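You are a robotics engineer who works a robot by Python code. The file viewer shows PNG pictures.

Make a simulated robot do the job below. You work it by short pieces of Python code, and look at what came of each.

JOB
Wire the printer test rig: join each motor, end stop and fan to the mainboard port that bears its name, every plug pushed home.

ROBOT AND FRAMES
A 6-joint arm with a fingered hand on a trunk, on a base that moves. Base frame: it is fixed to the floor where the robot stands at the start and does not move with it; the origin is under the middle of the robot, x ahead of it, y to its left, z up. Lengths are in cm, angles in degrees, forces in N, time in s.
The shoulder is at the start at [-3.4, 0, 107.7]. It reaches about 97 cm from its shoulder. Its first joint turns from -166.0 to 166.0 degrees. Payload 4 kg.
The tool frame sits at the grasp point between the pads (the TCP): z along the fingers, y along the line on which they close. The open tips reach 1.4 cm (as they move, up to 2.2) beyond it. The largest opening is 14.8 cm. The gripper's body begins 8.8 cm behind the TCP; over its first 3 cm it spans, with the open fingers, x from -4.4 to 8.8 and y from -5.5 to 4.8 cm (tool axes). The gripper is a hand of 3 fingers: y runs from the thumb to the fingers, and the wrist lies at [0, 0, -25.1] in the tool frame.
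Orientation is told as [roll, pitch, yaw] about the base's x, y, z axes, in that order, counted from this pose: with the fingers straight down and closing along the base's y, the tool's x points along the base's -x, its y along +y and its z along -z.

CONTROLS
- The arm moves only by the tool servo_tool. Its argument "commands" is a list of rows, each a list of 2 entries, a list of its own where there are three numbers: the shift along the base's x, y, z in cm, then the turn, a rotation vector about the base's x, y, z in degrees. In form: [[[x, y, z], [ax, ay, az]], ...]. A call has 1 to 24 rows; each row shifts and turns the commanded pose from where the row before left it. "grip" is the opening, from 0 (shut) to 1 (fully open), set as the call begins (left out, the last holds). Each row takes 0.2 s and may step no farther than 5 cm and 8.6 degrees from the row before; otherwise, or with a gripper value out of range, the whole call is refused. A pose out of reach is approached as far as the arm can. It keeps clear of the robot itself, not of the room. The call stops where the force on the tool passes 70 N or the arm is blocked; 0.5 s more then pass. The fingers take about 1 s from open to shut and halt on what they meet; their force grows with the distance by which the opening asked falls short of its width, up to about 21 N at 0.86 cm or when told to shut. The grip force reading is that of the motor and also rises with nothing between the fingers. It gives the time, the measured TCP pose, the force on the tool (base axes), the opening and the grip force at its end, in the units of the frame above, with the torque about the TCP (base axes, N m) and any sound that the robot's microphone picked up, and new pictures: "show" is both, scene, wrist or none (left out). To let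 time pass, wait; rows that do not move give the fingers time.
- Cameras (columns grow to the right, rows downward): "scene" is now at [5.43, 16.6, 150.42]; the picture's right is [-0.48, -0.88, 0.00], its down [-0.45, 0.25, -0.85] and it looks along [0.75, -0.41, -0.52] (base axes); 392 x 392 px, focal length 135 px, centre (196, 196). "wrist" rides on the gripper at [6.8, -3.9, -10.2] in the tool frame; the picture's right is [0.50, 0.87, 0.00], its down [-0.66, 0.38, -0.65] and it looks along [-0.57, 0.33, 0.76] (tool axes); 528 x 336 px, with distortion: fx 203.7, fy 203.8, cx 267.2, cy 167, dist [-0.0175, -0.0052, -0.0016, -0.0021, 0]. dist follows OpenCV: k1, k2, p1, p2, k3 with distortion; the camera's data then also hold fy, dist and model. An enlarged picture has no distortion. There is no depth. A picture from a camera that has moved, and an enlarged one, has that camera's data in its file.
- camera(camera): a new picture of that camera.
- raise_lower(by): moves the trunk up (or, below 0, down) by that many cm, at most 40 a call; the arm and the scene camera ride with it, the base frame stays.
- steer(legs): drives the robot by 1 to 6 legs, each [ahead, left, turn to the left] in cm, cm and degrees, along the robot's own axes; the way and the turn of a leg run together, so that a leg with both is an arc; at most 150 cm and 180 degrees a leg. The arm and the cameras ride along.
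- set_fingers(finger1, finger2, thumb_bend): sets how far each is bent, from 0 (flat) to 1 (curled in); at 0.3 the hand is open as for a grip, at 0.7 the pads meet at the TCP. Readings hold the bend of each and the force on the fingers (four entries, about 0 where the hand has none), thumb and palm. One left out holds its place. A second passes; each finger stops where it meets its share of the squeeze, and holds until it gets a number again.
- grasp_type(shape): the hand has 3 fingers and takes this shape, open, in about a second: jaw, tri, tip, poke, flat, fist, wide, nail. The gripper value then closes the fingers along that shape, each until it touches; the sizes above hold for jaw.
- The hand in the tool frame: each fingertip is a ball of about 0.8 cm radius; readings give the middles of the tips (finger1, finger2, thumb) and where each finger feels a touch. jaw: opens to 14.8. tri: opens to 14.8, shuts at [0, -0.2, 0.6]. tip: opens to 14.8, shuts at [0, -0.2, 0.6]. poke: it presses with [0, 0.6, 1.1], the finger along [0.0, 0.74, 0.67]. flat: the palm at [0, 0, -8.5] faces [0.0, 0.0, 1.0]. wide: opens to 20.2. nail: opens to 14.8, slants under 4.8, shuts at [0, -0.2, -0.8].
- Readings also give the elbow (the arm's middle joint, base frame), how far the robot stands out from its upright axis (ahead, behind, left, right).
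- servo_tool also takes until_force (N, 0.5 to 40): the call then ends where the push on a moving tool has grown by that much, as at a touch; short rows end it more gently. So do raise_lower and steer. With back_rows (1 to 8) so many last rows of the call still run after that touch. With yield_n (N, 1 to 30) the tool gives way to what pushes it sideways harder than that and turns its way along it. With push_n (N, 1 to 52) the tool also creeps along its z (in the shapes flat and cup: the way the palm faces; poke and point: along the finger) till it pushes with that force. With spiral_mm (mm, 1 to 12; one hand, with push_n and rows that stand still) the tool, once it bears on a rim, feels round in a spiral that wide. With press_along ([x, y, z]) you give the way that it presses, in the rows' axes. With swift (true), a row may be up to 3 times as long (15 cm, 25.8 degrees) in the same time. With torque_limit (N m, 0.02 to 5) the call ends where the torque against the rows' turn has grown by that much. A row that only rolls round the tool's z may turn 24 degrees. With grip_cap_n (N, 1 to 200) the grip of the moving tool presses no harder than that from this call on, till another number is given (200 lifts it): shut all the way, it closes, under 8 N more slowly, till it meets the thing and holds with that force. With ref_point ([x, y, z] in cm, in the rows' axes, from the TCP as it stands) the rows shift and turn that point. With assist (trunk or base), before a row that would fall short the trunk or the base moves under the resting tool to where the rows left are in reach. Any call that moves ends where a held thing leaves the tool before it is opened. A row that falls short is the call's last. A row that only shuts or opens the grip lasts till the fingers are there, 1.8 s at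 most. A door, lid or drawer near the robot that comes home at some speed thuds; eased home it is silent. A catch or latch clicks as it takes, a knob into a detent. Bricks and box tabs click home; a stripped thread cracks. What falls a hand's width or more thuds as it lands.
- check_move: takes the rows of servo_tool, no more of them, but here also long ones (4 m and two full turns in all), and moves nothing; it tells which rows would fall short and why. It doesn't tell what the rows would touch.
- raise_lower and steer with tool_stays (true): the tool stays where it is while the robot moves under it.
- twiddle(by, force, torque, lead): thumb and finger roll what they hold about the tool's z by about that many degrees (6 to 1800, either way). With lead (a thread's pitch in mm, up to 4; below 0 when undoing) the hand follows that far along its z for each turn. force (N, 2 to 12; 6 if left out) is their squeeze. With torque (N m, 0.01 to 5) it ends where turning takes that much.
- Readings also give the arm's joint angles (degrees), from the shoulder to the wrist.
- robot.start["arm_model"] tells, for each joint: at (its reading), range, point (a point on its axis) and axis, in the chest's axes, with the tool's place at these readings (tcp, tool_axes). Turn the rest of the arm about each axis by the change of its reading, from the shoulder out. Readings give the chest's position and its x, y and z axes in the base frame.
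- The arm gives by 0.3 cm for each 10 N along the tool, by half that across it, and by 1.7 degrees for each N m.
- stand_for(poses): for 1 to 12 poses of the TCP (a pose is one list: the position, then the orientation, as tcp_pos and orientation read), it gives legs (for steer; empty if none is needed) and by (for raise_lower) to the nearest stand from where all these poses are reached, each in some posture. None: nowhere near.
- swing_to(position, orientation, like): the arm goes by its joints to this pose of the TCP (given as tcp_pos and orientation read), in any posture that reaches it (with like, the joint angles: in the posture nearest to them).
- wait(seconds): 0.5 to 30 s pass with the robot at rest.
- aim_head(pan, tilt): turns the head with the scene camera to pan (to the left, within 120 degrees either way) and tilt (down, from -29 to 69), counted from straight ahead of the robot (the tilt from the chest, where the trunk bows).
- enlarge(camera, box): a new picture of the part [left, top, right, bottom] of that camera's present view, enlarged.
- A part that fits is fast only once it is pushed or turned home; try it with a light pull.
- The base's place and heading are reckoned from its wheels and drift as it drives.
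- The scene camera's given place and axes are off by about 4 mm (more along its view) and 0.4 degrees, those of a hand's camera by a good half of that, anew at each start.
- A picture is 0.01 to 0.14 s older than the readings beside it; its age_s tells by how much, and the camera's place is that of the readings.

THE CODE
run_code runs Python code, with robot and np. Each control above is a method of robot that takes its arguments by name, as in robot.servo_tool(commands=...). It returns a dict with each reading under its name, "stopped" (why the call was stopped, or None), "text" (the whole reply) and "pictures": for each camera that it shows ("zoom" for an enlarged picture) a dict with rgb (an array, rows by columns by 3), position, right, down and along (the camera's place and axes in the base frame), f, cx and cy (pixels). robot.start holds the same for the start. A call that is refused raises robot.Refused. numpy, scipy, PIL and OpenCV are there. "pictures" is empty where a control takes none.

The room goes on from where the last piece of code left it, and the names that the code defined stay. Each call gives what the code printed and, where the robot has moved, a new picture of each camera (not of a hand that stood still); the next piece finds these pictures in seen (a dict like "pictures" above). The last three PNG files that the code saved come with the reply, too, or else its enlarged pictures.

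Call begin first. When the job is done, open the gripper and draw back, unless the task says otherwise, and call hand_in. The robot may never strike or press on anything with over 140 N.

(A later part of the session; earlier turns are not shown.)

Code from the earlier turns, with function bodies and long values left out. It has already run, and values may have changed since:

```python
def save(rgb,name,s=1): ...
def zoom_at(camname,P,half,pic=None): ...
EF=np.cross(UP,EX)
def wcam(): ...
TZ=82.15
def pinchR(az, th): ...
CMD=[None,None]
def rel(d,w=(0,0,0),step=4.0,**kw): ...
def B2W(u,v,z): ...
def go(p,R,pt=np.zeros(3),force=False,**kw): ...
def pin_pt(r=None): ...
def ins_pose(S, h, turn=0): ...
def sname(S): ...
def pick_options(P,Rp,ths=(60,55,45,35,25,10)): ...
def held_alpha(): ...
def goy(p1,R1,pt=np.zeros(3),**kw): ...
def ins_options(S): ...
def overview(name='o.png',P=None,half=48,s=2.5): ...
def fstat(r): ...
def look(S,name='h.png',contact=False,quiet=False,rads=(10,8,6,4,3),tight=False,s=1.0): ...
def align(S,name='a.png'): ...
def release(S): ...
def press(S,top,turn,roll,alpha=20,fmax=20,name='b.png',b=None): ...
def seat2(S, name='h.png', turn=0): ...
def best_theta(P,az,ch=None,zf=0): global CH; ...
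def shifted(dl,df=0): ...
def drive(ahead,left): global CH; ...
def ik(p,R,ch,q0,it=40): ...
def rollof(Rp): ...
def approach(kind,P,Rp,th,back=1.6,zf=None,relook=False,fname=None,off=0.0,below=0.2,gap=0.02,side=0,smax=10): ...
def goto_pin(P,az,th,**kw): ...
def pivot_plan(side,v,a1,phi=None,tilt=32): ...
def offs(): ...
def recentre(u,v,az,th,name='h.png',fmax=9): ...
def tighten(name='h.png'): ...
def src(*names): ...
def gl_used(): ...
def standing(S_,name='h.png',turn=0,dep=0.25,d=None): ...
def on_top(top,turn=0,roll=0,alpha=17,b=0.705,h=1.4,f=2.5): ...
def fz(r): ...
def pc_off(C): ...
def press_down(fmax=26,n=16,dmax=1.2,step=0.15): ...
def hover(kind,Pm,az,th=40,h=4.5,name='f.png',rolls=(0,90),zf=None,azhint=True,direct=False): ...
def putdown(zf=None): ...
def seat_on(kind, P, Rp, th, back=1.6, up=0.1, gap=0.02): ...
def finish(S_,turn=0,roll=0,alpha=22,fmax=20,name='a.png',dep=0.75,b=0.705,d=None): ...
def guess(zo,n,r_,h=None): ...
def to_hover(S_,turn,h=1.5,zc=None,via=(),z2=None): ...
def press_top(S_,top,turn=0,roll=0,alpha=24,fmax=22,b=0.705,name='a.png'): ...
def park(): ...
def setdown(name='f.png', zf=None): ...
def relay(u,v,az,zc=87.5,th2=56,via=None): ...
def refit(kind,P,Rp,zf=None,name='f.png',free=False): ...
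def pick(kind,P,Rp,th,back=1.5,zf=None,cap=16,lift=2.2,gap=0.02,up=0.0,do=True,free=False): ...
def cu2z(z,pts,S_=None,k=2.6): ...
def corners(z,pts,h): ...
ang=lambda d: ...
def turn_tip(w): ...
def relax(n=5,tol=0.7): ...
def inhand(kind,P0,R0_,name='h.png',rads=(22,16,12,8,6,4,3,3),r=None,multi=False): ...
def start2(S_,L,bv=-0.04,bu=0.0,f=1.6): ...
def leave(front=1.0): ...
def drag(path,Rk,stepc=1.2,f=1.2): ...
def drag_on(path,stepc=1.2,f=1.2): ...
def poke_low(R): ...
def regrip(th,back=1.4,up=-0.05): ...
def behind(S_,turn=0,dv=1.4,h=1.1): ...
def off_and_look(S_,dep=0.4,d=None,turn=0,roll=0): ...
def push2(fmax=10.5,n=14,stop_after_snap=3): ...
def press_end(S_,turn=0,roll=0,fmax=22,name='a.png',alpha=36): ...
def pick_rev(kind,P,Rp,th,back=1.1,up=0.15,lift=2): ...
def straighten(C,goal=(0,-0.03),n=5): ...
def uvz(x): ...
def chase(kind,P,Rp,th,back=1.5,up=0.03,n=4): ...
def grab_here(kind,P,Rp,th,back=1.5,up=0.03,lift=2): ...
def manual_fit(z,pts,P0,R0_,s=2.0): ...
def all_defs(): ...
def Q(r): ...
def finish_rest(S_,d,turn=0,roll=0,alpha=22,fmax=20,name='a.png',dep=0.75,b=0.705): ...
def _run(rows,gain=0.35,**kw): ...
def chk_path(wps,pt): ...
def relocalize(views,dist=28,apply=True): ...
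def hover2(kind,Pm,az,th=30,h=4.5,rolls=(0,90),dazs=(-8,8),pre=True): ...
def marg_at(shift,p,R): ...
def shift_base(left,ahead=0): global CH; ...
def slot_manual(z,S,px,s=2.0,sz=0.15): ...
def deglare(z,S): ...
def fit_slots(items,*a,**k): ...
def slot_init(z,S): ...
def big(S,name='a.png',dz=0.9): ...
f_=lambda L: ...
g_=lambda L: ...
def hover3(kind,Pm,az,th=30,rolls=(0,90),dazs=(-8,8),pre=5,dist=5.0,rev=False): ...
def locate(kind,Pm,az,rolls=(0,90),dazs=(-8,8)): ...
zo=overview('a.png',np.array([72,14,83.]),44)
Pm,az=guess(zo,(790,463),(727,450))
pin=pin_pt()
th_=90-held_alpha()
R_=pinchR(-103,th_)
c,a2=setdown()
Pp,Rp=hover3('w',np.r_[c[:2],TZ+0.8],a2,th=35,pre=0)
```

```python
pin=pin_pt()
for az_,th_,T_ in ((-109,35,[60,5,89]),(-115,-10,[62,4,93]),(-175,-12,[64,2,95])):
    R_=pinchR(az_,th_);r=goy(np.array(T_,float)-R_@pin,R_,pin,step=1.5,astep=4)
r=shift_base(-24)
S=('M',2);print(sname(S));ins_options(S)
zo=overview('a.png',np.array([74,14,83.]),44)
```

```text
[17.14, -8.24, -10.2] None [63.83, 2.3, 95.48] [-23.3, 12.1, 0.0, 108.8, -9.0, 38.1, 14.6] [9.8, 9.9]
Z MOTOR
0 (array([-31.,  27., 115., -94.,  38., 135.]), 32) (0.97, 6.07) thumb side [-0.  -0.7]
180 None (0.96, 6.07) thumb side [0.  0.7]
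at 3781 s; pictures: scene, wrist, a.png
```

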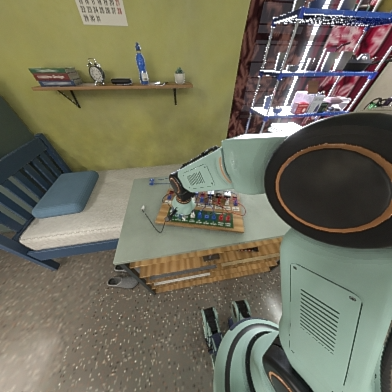

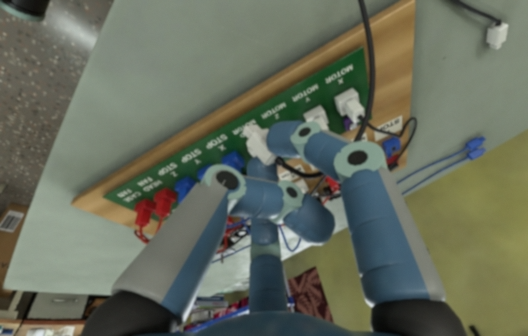

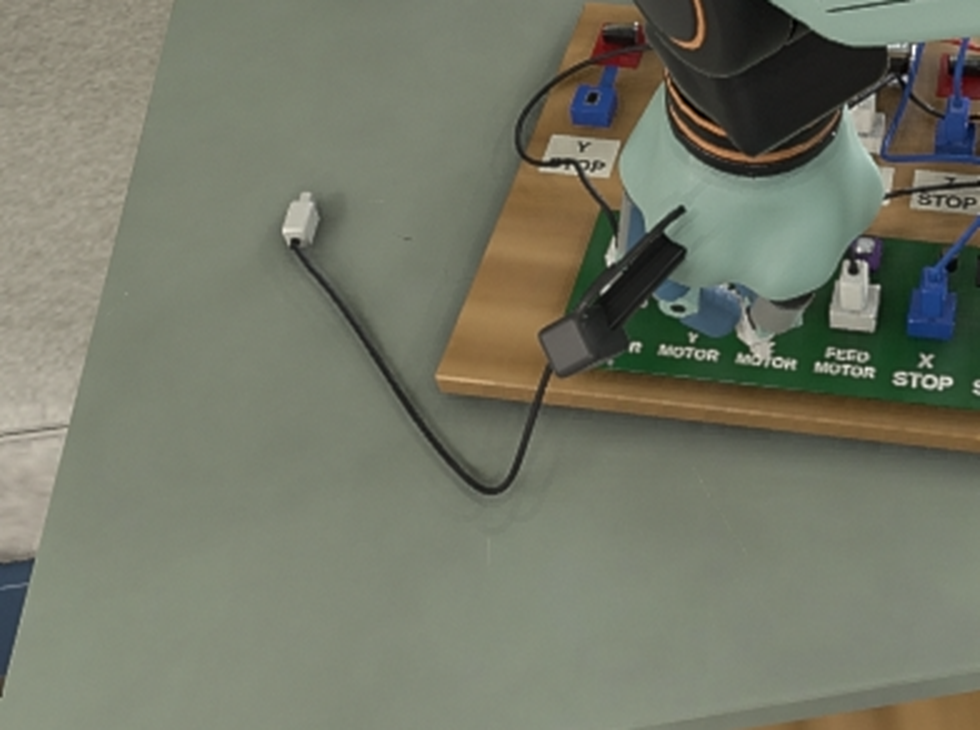

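```python
r=to_hover(S,0,h=1.5,zc=95)
L=look(S,'h.png',tight=True,s=1.4)
```

```text
in hand alpha 45.4 off [ 0.1  4.1 -5.8] pinch in plug [-1.61  0.05  0.11] [(45.0, 58, 102)] N [9.8, 9.8] 
tip-slot [0.5  0.01 1.61] rot [-0.1  0.3 -0. ] alpha 45.1 plug (46.0, 47, 79) slots [(36, 36)] init 0.96 shift [ 0.17  0.35 -0.13]
at 3788 s; pictures: scene, wrist, h.png
```

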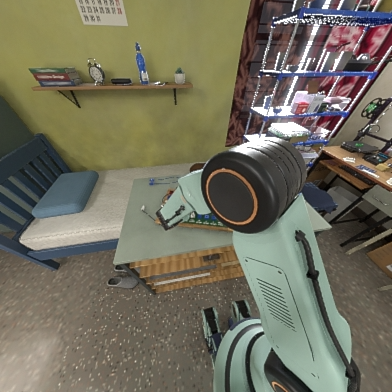

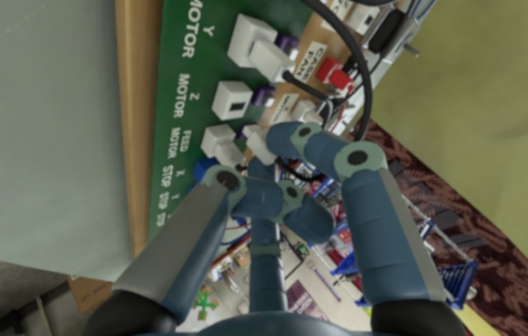

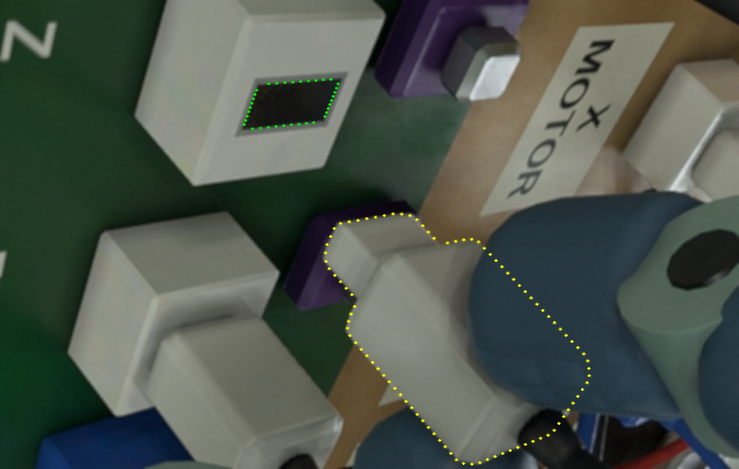

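```python
L=align(S,'h.png')
z=start2(S,L,bv=-0.05);zq=big(S)
```

```text
tip-slot [0.49 0.01 1.62] rot [-0.   0.4 -0.4] alpha 45.1 plug (45.0, 48, 79) slots [(36, 36)] init 0.96 shift [ 0.17  0.35 -0.12]
tip-slot [ 0.03 -0.02  0.65] rot [ 0.3 -0.  -0.6] alpha 45.3 plug (37.0, 37, 79) slots [(36, 36)] init 0.95 shift [ 0.08  0.32 -0.13]
push [(88.52, 1.0), (88.34, 2.2)] F uv [0.6 0.2] skew (-0.25, -0.04) [9.9, 10.5]
beyond rim by 0.24
at 3794 s; pictures: scene, wrist, h.png, a.png
```

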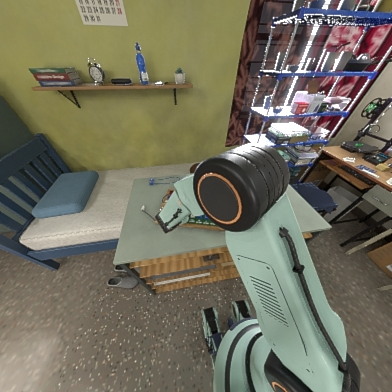

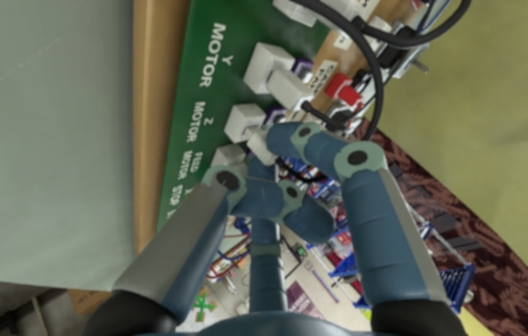

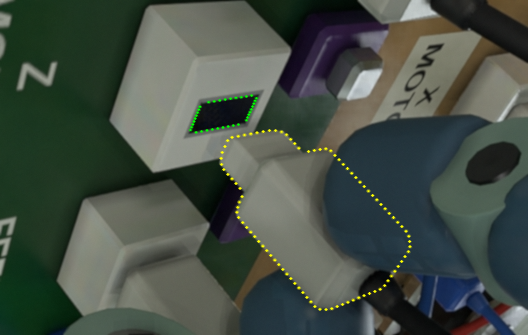

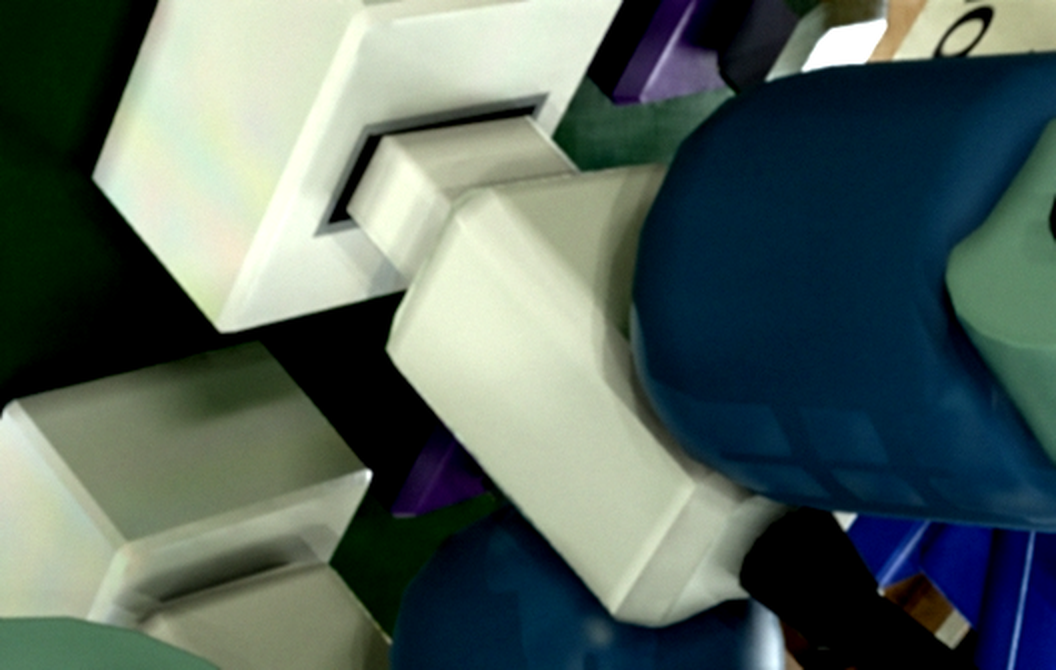

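```python
rel(-0.03*EF,gain=0)
sn=push2(5.5,6,2);zq=big(S,'b.png')
```

```text
push [(88.39, 3.4, 0.3), (88.38, 3.4, -0.1), (88.38, 4.3, -0.1), (88.33, 6.6, -1.0)] F uv [ 0.5 -1. ] skew (-0.18, -0.04) [10.7, 11.5] no snap
at 3799 s; pictures: scene, wrist, b.png
```

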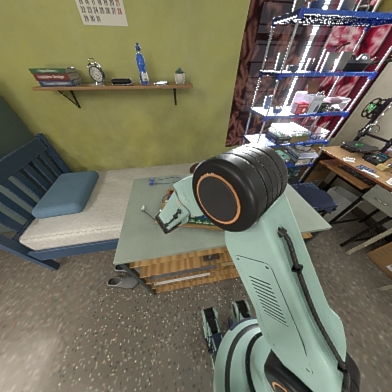

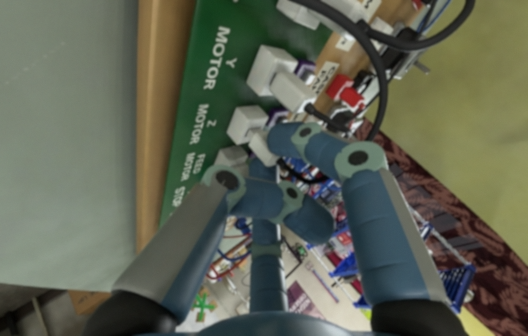

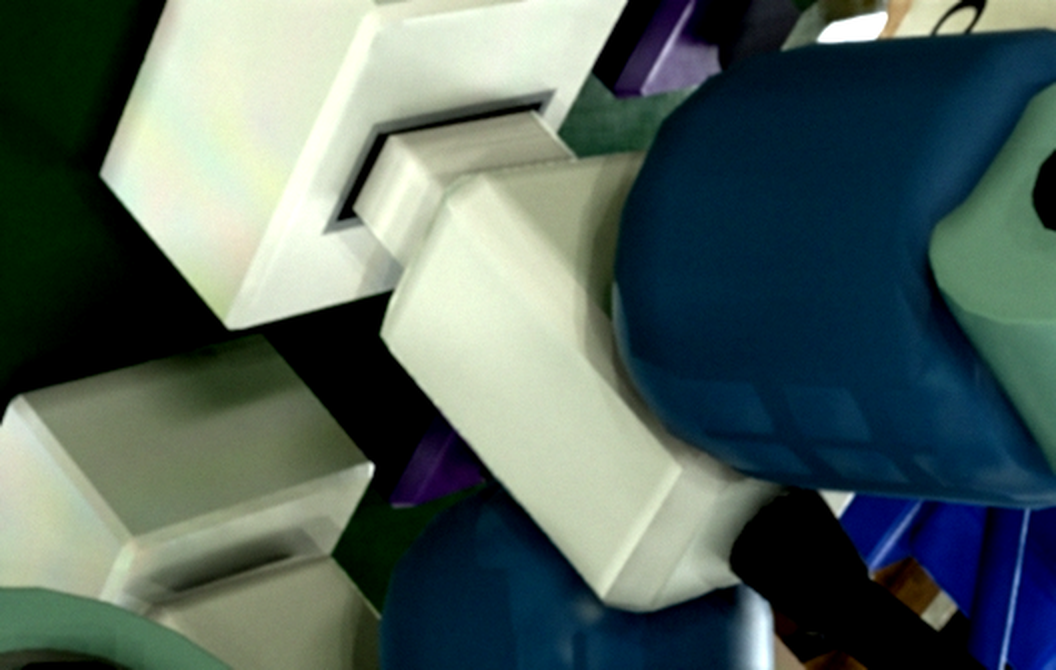

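```python
sn=push2(10.3,12,2);zq=big(S)
```

```text
[ heard: snap ]
push [(88.12, 7.2, -1.2), (88.08, 7.0, -1.0), (88.06, 7.7, -0.8), (88.06, 7.7, -1.0), (87.82, 9.1, -1.5), (87.77, 9.8, -1.4), (87.67, 6.9, -0.9), (87.56, 6.9, -1.1), (87.43, 9.9, -1.1)] F uv [ 0.6 -1.1] skew (-0.05, -0.04) [10.9, 11.9] snap
at 3807 s; pictures: scene, wrist, a.png
```

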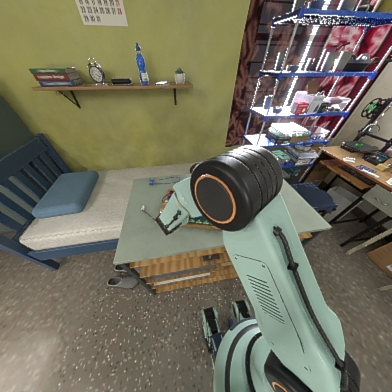

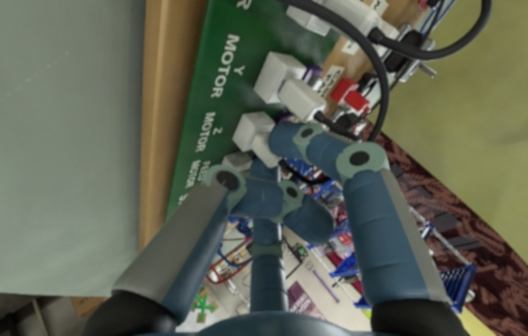

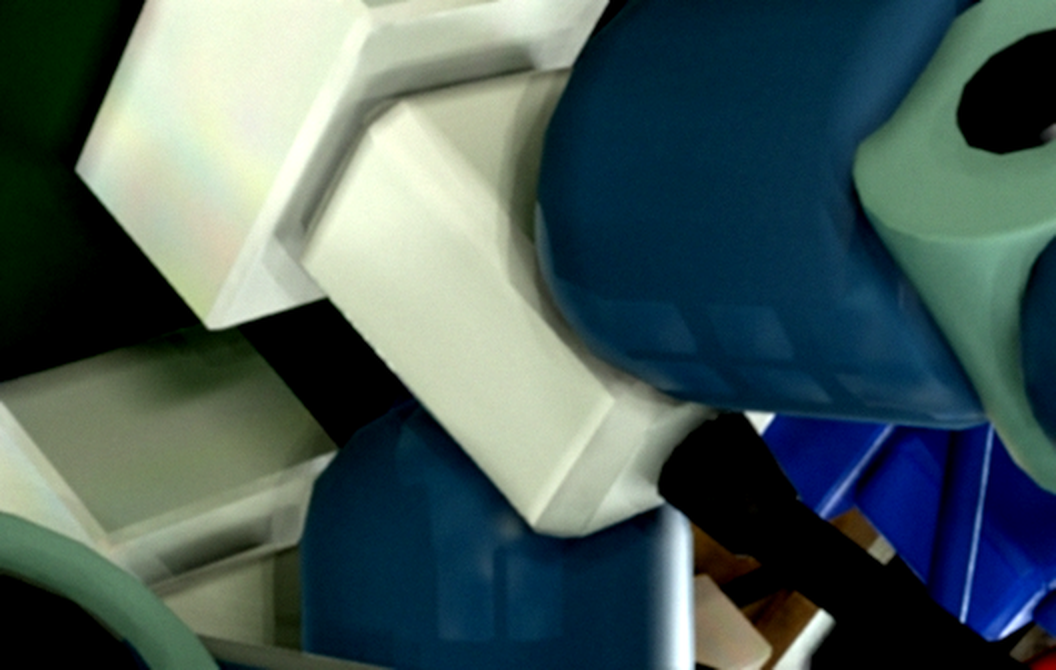

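```python
finish(S,alpha=22,fmax=17,d=np.array([0.1,0.32,0]))
```

```text
hand-based minus vision-based top [0.1  0.15]
[[0.75, 0.48, 0.56], [-0.77, 0.52, 0.63]] [0.0, 0.0]
touch True PC-top [-0.14  0.08  0.58] [0.7, -0.7, 0.7] [[0.75, 0.37, 0.58], [-0.63, 0.4, 0.59]] [0.1, 0.0]
[(0.03, 2.8), (0.04, 6.9), (-0.1, 11.2), (0.05, 11.7), (0.13, 15.0), (0.29, 16.0), (0.14, 20.2)] Fuv [-1.7 -1.9] [[0.72, 0.32, 0.6], [-0.94, 0.48, 0.68]] [20.9, 6.4]
[-0.2  -0.06  0.44]
at 3837 s; pictures: scene, wrist, b.png, a.png
```

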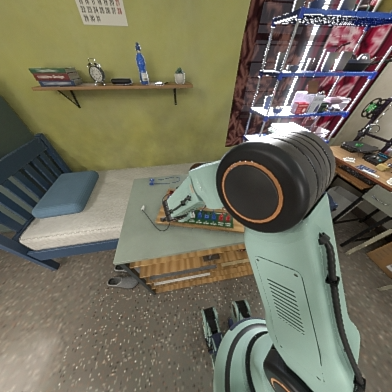

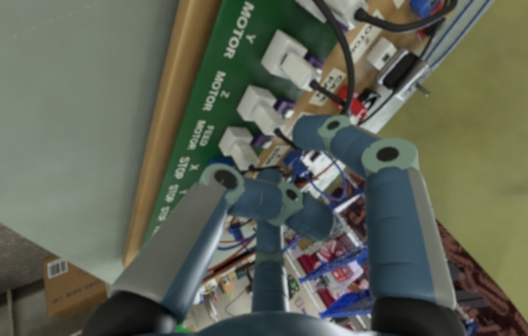

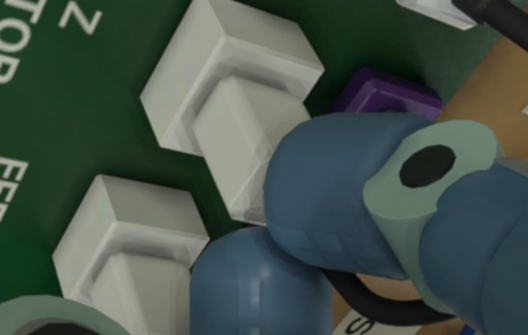

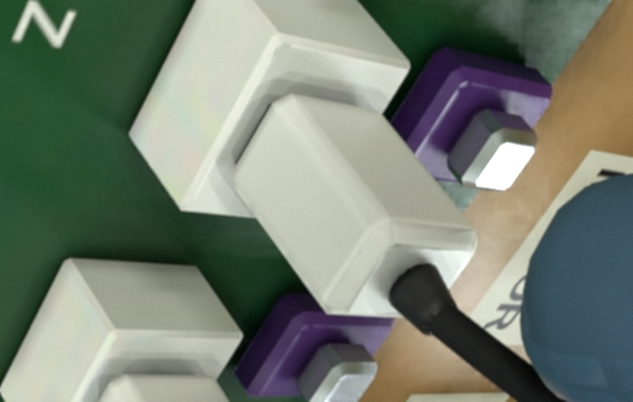

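```python
leave()
zo=overview('a.png',np.array([80,12,83.]),42)
```

```text
at 3848 s; pictures: scene, wrist, b.png, a.png
```

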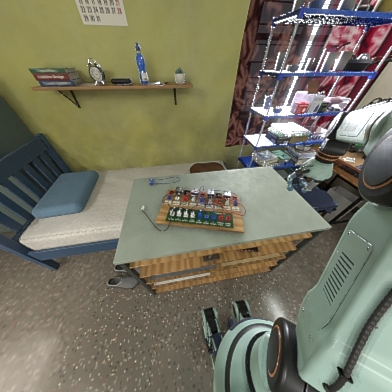

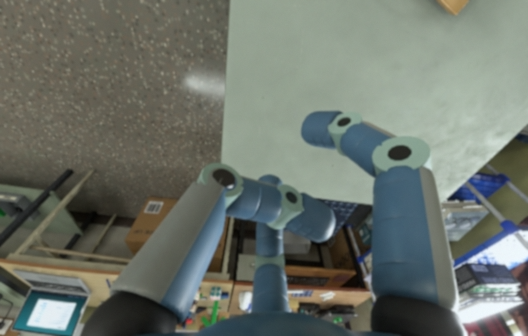

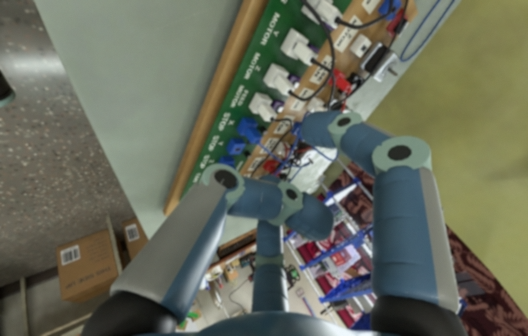

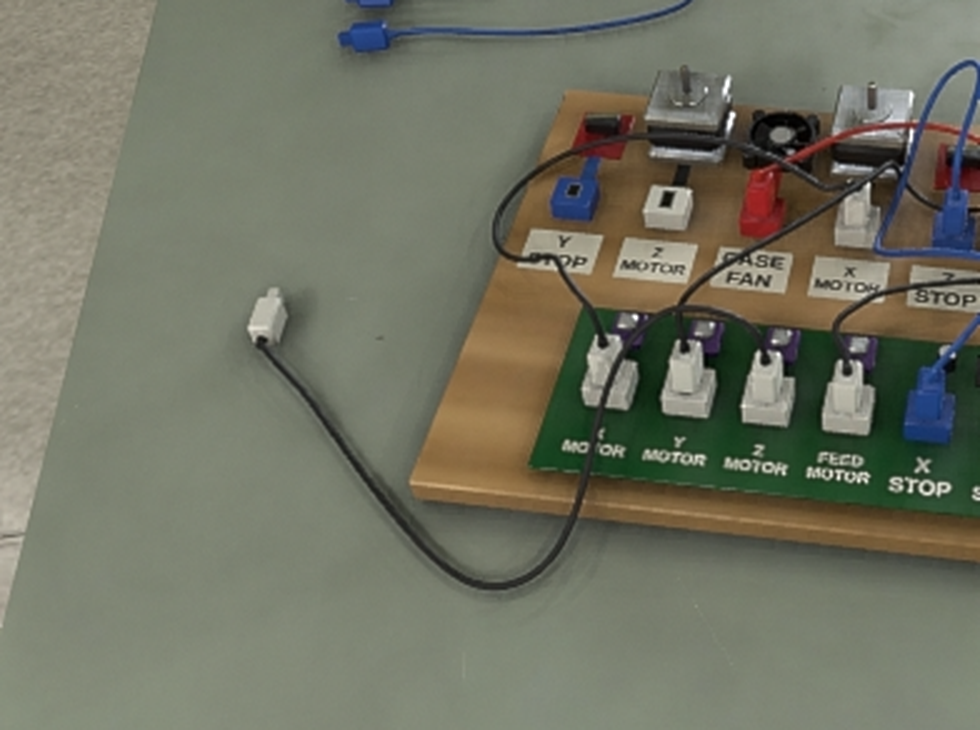

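```python
Pm,az=guess(zo,(275,292),(262,340))
goy(np.array([62,0,104.]),pinchR(-70,5),step=3.5)
Pp,Rp=hover3('w',Pm,az,th=45,pre=8)
pick_options(Pp,Rp)
```

```text
guess [87.41 22.27 82.85] [-36.1    3.71  82.85] -16
plug mid [86.45 21.68 83.13] az -19.7 pitch 0.3 roll -2.1 [(51.0, 51, 55)]
mid [86.44 21.68 83.14] [-35.12   3.13  83.14] az -19.8 (0, np.float64(-2.0752654741316547)) [(51.0, 51, 55)]
60 (array([-45.,  59.,  67., -94.,  49., -57.]), 59) (5.65, 0.43)
55 (array([-44.,  58.,  65., -86.,  46., -65.]), 60) (5.7, 0.63)
45 (array([-42.,  57.,  60., -67.,  44., -84.]), 58) (5.89, 1.0)
35 (array([ -40.,   59.,   51.,  -46.,   47., -104.]), 49) (6.17, 1.33)
25 (array([ -38.,   64.,   35.,  -29.,   58., -121.]), 33) (6.5, 1.63)
10 None (6.97, 1.99)
at 3861 s; pictures: scene, wrist, f.png
```

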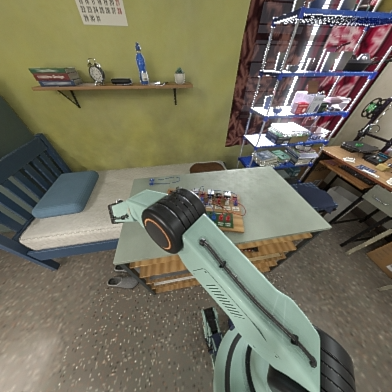

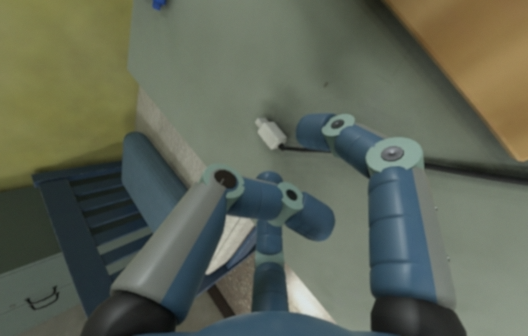

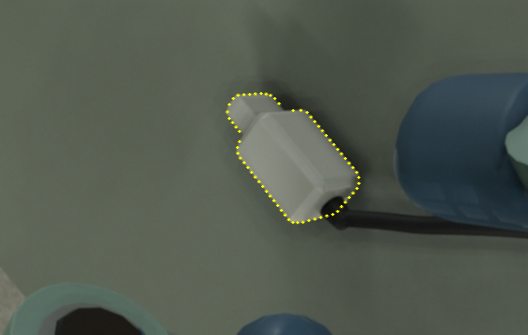

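```python
P2,R2=pick('w',Pp,Rp,55,back=1.35,up=0.03)
tighten();tighten()
S=('D',1);print(sname(S));ins_options(S)
```

```text
touch in plug [-1.42  0.04  0.02] z 83.16 [[1.77, 1.04, 0.66], [-1.83, 1.06, 0.63]]
refit [-35.23   3.15  83.09] az -19.4 (52.0, 52, 73)
touch in plug [-1.44 -0.12  0.05]
b 0.670 [[1.2, 0.3, 0.56], [-1.22, 0.33, 0.5]] [6.2, 6.2]
in hand alpha 38.4 off [-0.1 -4.2  1.4] pinch in plug [-1.54  0.09  0.12] [(50.0, 55, 95)] N [6.0, 5.9] 
skew (0.03, 0.12)
3876.8 skew (0.01, -0.05) [[1.09, 0.21, 0.46], [-1.09, 0.2, 0.51]] [8.6, 8.5] [0.69, 0.69]
in hand alpha 39.5 off [-0.  -2.6  1. ] pinch in plug [-1.59  0.07  0.12] [(51.0, 56, 97)] N [8.5, 8.4] 
3878.8 skew (-0.13, 0.01) [[1.1, 0.04, 0.41], [-1.09, 0.17, 0.4]] [9.4, 9.5] [0.69, 0.69]
in hand alpha 39.8 off [-0.  -2.4  0.8] pinch in plug [-1.59  0.08  0.16] [(55.0, 58, 99)] N [9.6, 9.5] 
Z MOTOR
0 (array([-24.,  40.,  84., -66.,  29.,  94.]), 63) (1.22, 5.75) thumb side [ 0.  -0.8]
180 None (-0.88, 5.75) thumb side [-0.   0.8]
at 3879 s; pictures: scene, wrist, f.png, h.png
```

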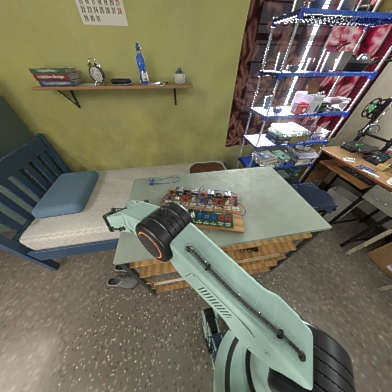

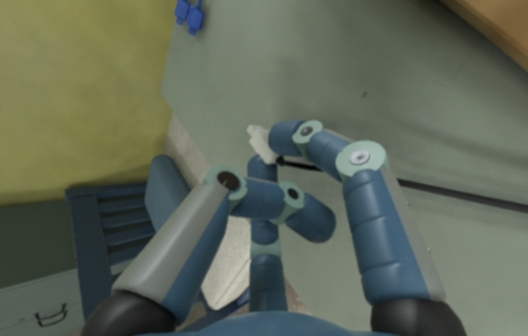

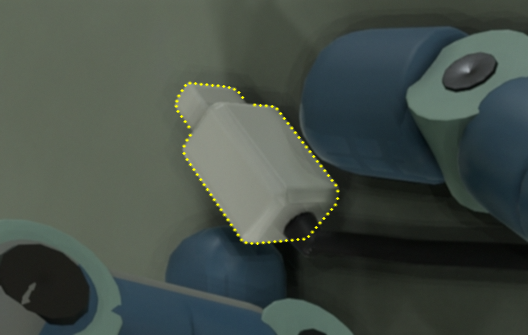

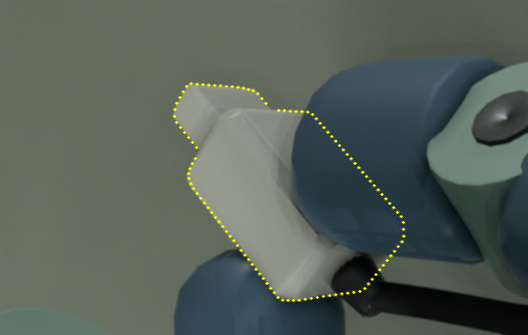

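```python
pin=pin_pt()
for az_,th_,T_ in ((-25,45,[82,19,90]),(-60,5,[75,14,97]),(-170,-10,[73,9,101])):
    R_=pinchR(az_,th_);r=goy(np.array(T_,float)-R_@pin,R_,pin,step=1.5,astep=5)
r=to_hover(S,0,h=5.0,zc=101,z2=97)
save(wcam()['rgb'],'b.png',1.5)
```

```text
in-hand fit poor, kept the old pose [(35.0, 49, 97)]
at 3897 s; pictures: scene, wrist, b.png
```

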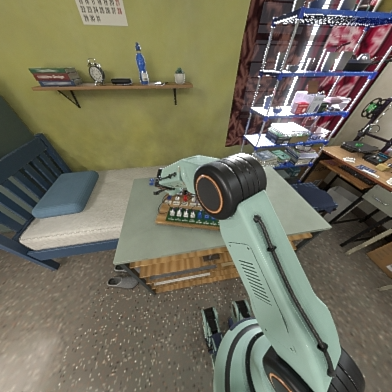

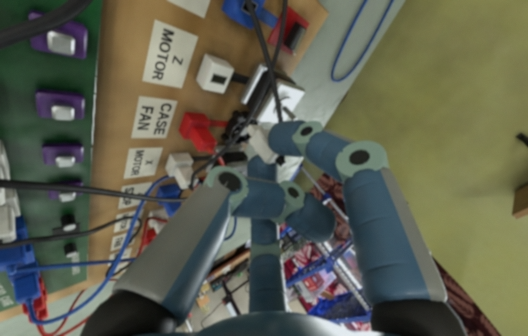

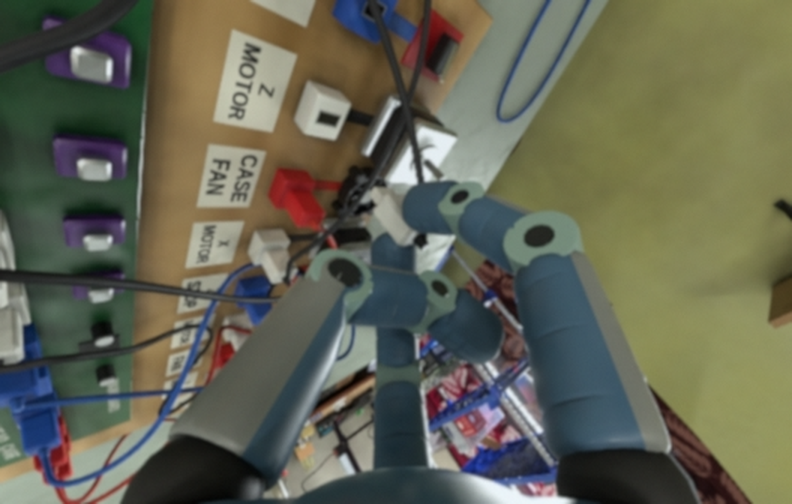

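```python
p_,R_=ins_pose(S,1.4,0);p_=p_+np.array([0.05,0.3,0])
go(np.r_[(p_-0.8*EF)[:2],CMD[0][2]],R_,step=1,force=True)
r=go(p_-0.8*EF,R_,step=0.7,until_force=3,force=True)
r=go(p_,R_,step=0.5,until_force=3,force=True)
L=align(S,'h.png')
zq=big(S)
```

```text
tip-slot [0.24 0.1  1.41] rot [-0.4  0.3  0.5] alpha 40.4 plug (41.0, 43, 77) slots [(36, 36), (36, 36)] init 0.95 shift [0.02 0.65 0.02]
tip-slot [ 0.04 -0.02  0.65] rot [-0.9  0.5  0.6] alpha 40.8 plug (31.0, 31, 77) slots [(33, 33), (36, 36)] init 0.94 shift [ 0.04  0.44 -0.11]
at 3905 s; pictures: scene, wrist, h.png, a.png
```

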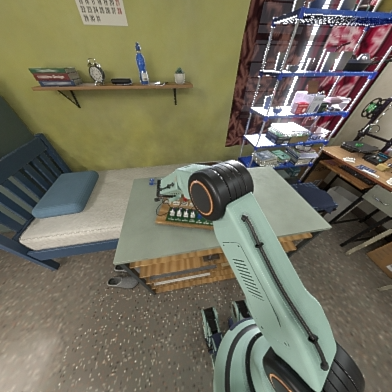

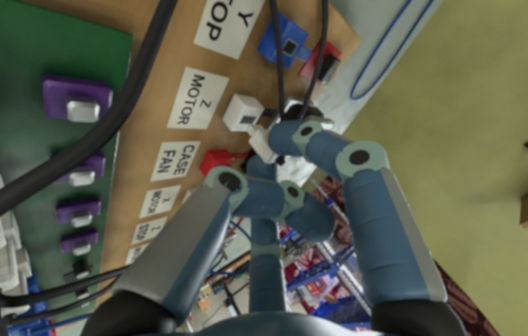

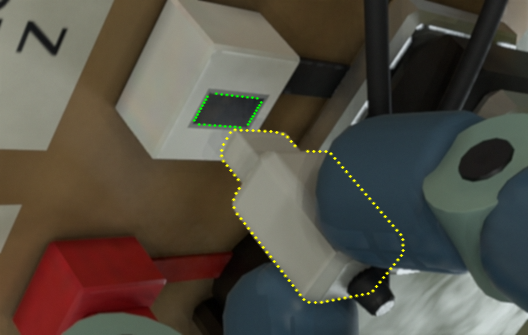

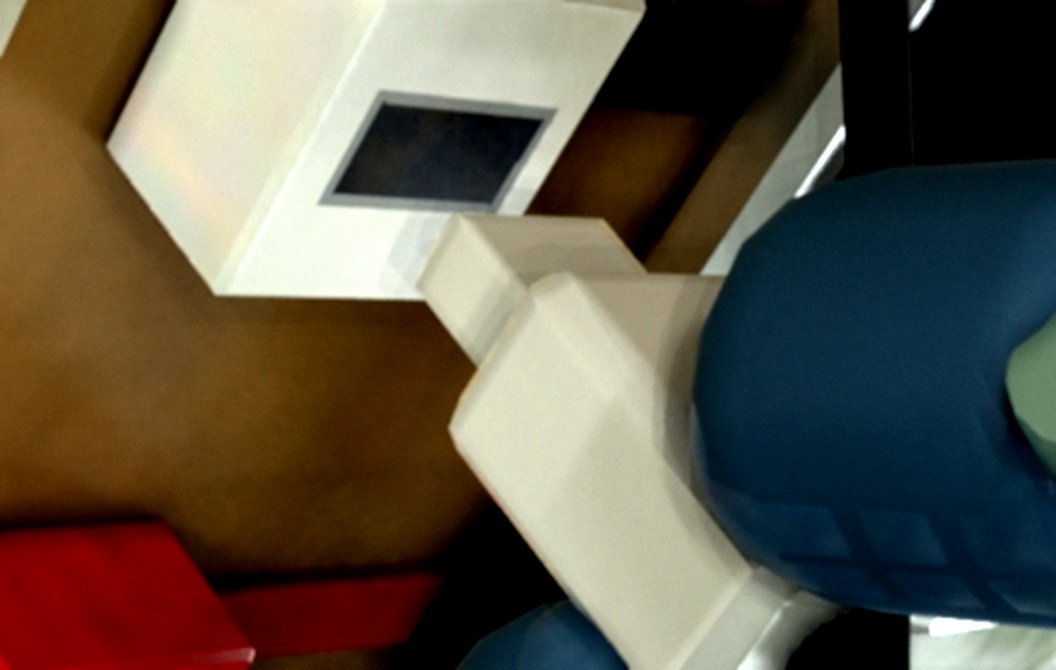

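```python
L['rot']=L['rot']+np.array([0,0,2.0])
z=start2(S,L,bv=-0.06);zq=big(S)
```

```text
push [(87.99, 0.6), (88.05, 0.3), (87.84, 1.3), (87.79, 1.9)] F uv [0.  0.2] skew (-0.13, 0.01) [9.7, 9.9]
beyond rim by 0.30
at 3911 s; pictures: scene, wrist, a.png
```

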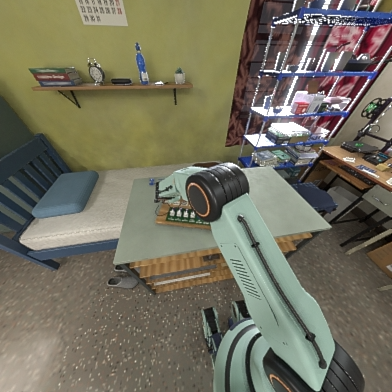

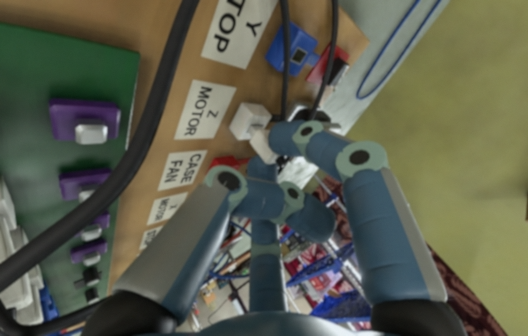

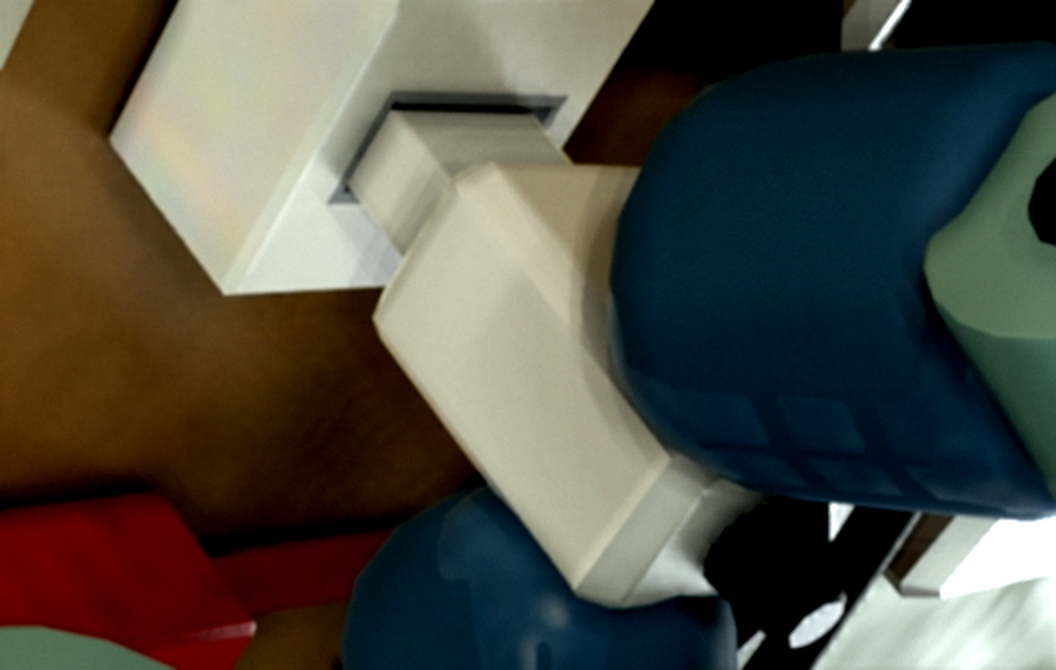

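```python
sn=push2(5.5,6,2);zq=big(S,'b.png')
sn=push2(10.3,12,2);zq=big(S)
```

```text
push [(87.83, 3.8, -0.0), (87.81, 4.7, 0.2), (87.88, 4.7, 0.3), (87.6, 5.6, -0.6)] F uv [ 0.3 -0.6] skew (-0.06, -0.05) [10.6, 11.3] no snap
  [ heard: snap ]
push [(87.55, 6.5, -0.4), (87.6, 6.7, -1.2), (87.42, 7.5, -0.7), (87.34, 8.4, -1.3), (87.16, 7.5, -0.9), (87.01, 7.1, -1.2), (87.01, 7.0, -1.1), (86.96, 8.6, -1.2)] F uv [ 0.4 -1.2] skew (-0.07, -0.15) [10.9, 11.8] snap
at 3924 s; pictures: scene, wrist, b.png, a.png
```

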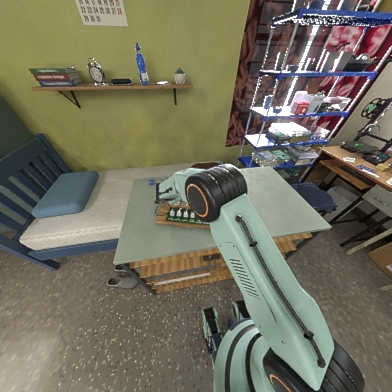

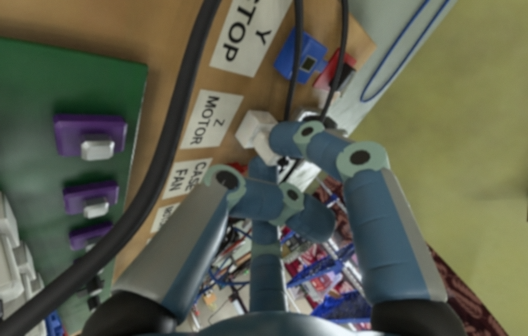

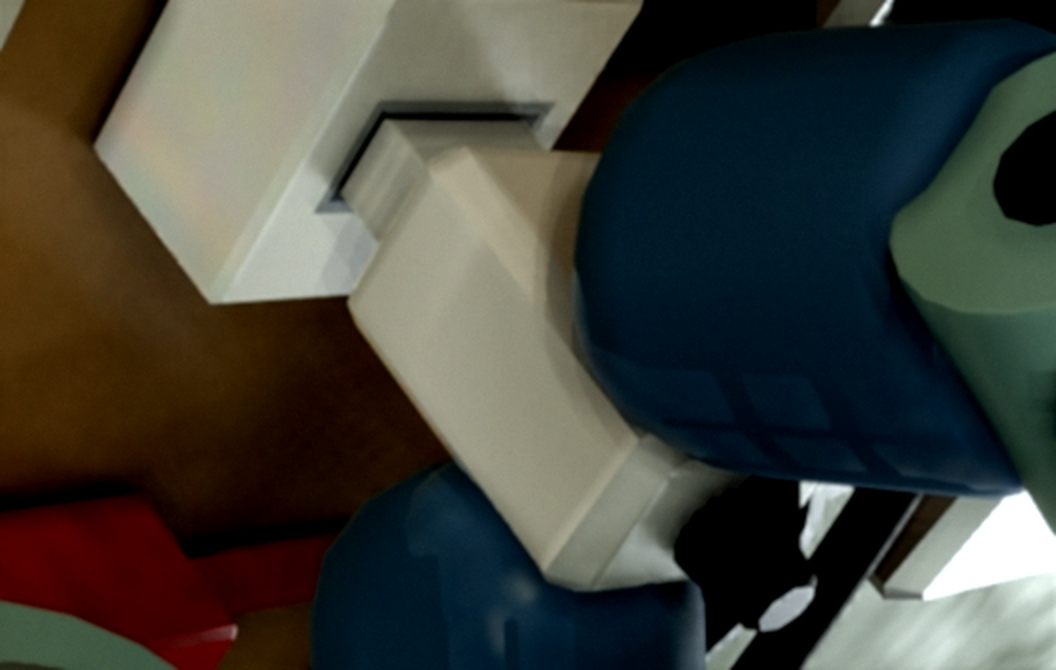

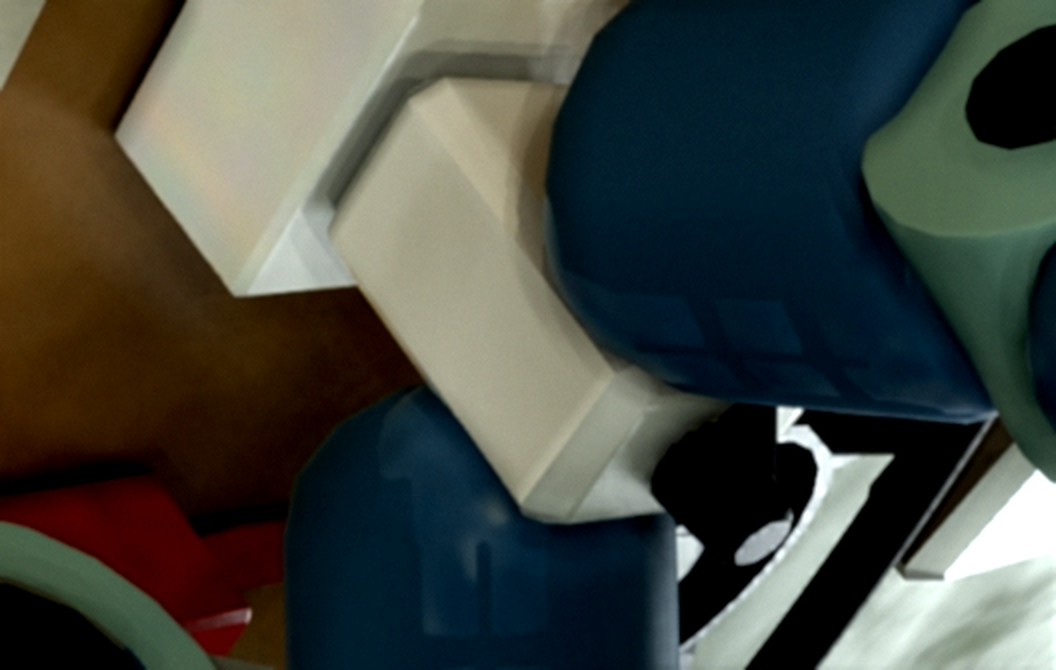

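```python
finish(S,alpha=24,fmax=17,d=np.array([0.03,0.47,0]))
```

```text
hand-based minus vision-based top [0.12 0.18]
[[0.76, 0.35, 0.58], [-0.71, 0.44, 0.55]] [0.0, 0.0]
touch True PC-top [ 0.01 -0.02  0.56] [0.0, 0.8, -0.6] [[0.6, 0.32, 0.54], [-0.71, 0.44, 0.55]] [0.0, 0.1]
[(0.0, 3.1), (0.01, 5.4), (0.22, 6.6), (0.05, 9.8), (0.41, 7.4), (0.44, 10.3), (0.4, 11.9), (0.39, 15.0), (0.4, 16.1), (0.5, 18.7)] Fuv [ 0.7 -4.1] [[1.08, 0.46, 0.69], [-0.87, 0.64, 0.75]] [15.0, 16.1]
[ 0.06 -0.19  0.06]
at 3955 s; pictures: scene, wrist, b.png, a.png
```

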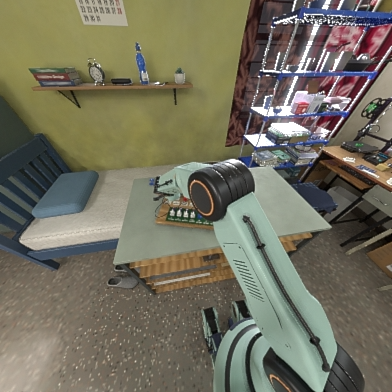

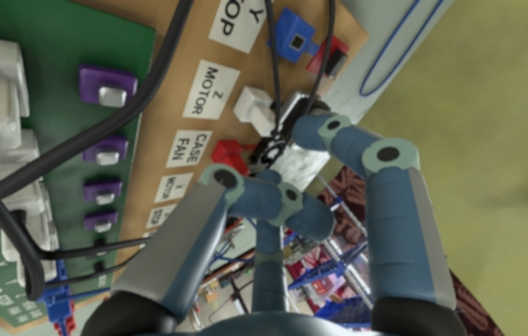

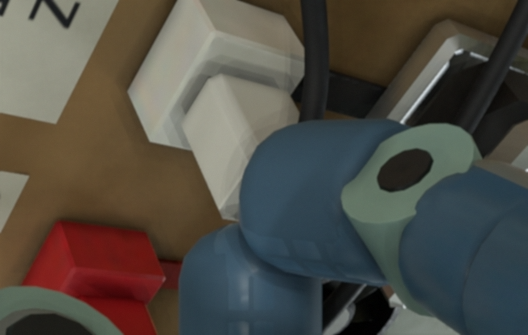

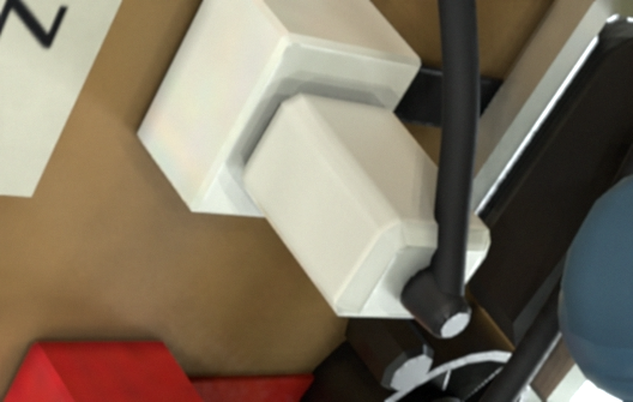

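```python
leave()
zA=zoom_at('scene',B2W(-20,8,87),22)
r=drive(0,24)
zB=zoom_at('scene',B2W(-20,8,87),22)
save(np.hstack([zA['rgb'],zB['rgb']]),'b.png',1.6)
zo=overview('a.png',np.array([92,8,83.]),38)
```

```text
[21.41, 14.75, -9.9] None [44.7, 30.6, 34.7, 37.5]
at 3970 s; pictures: scene, wrist, b.png, a.png
```

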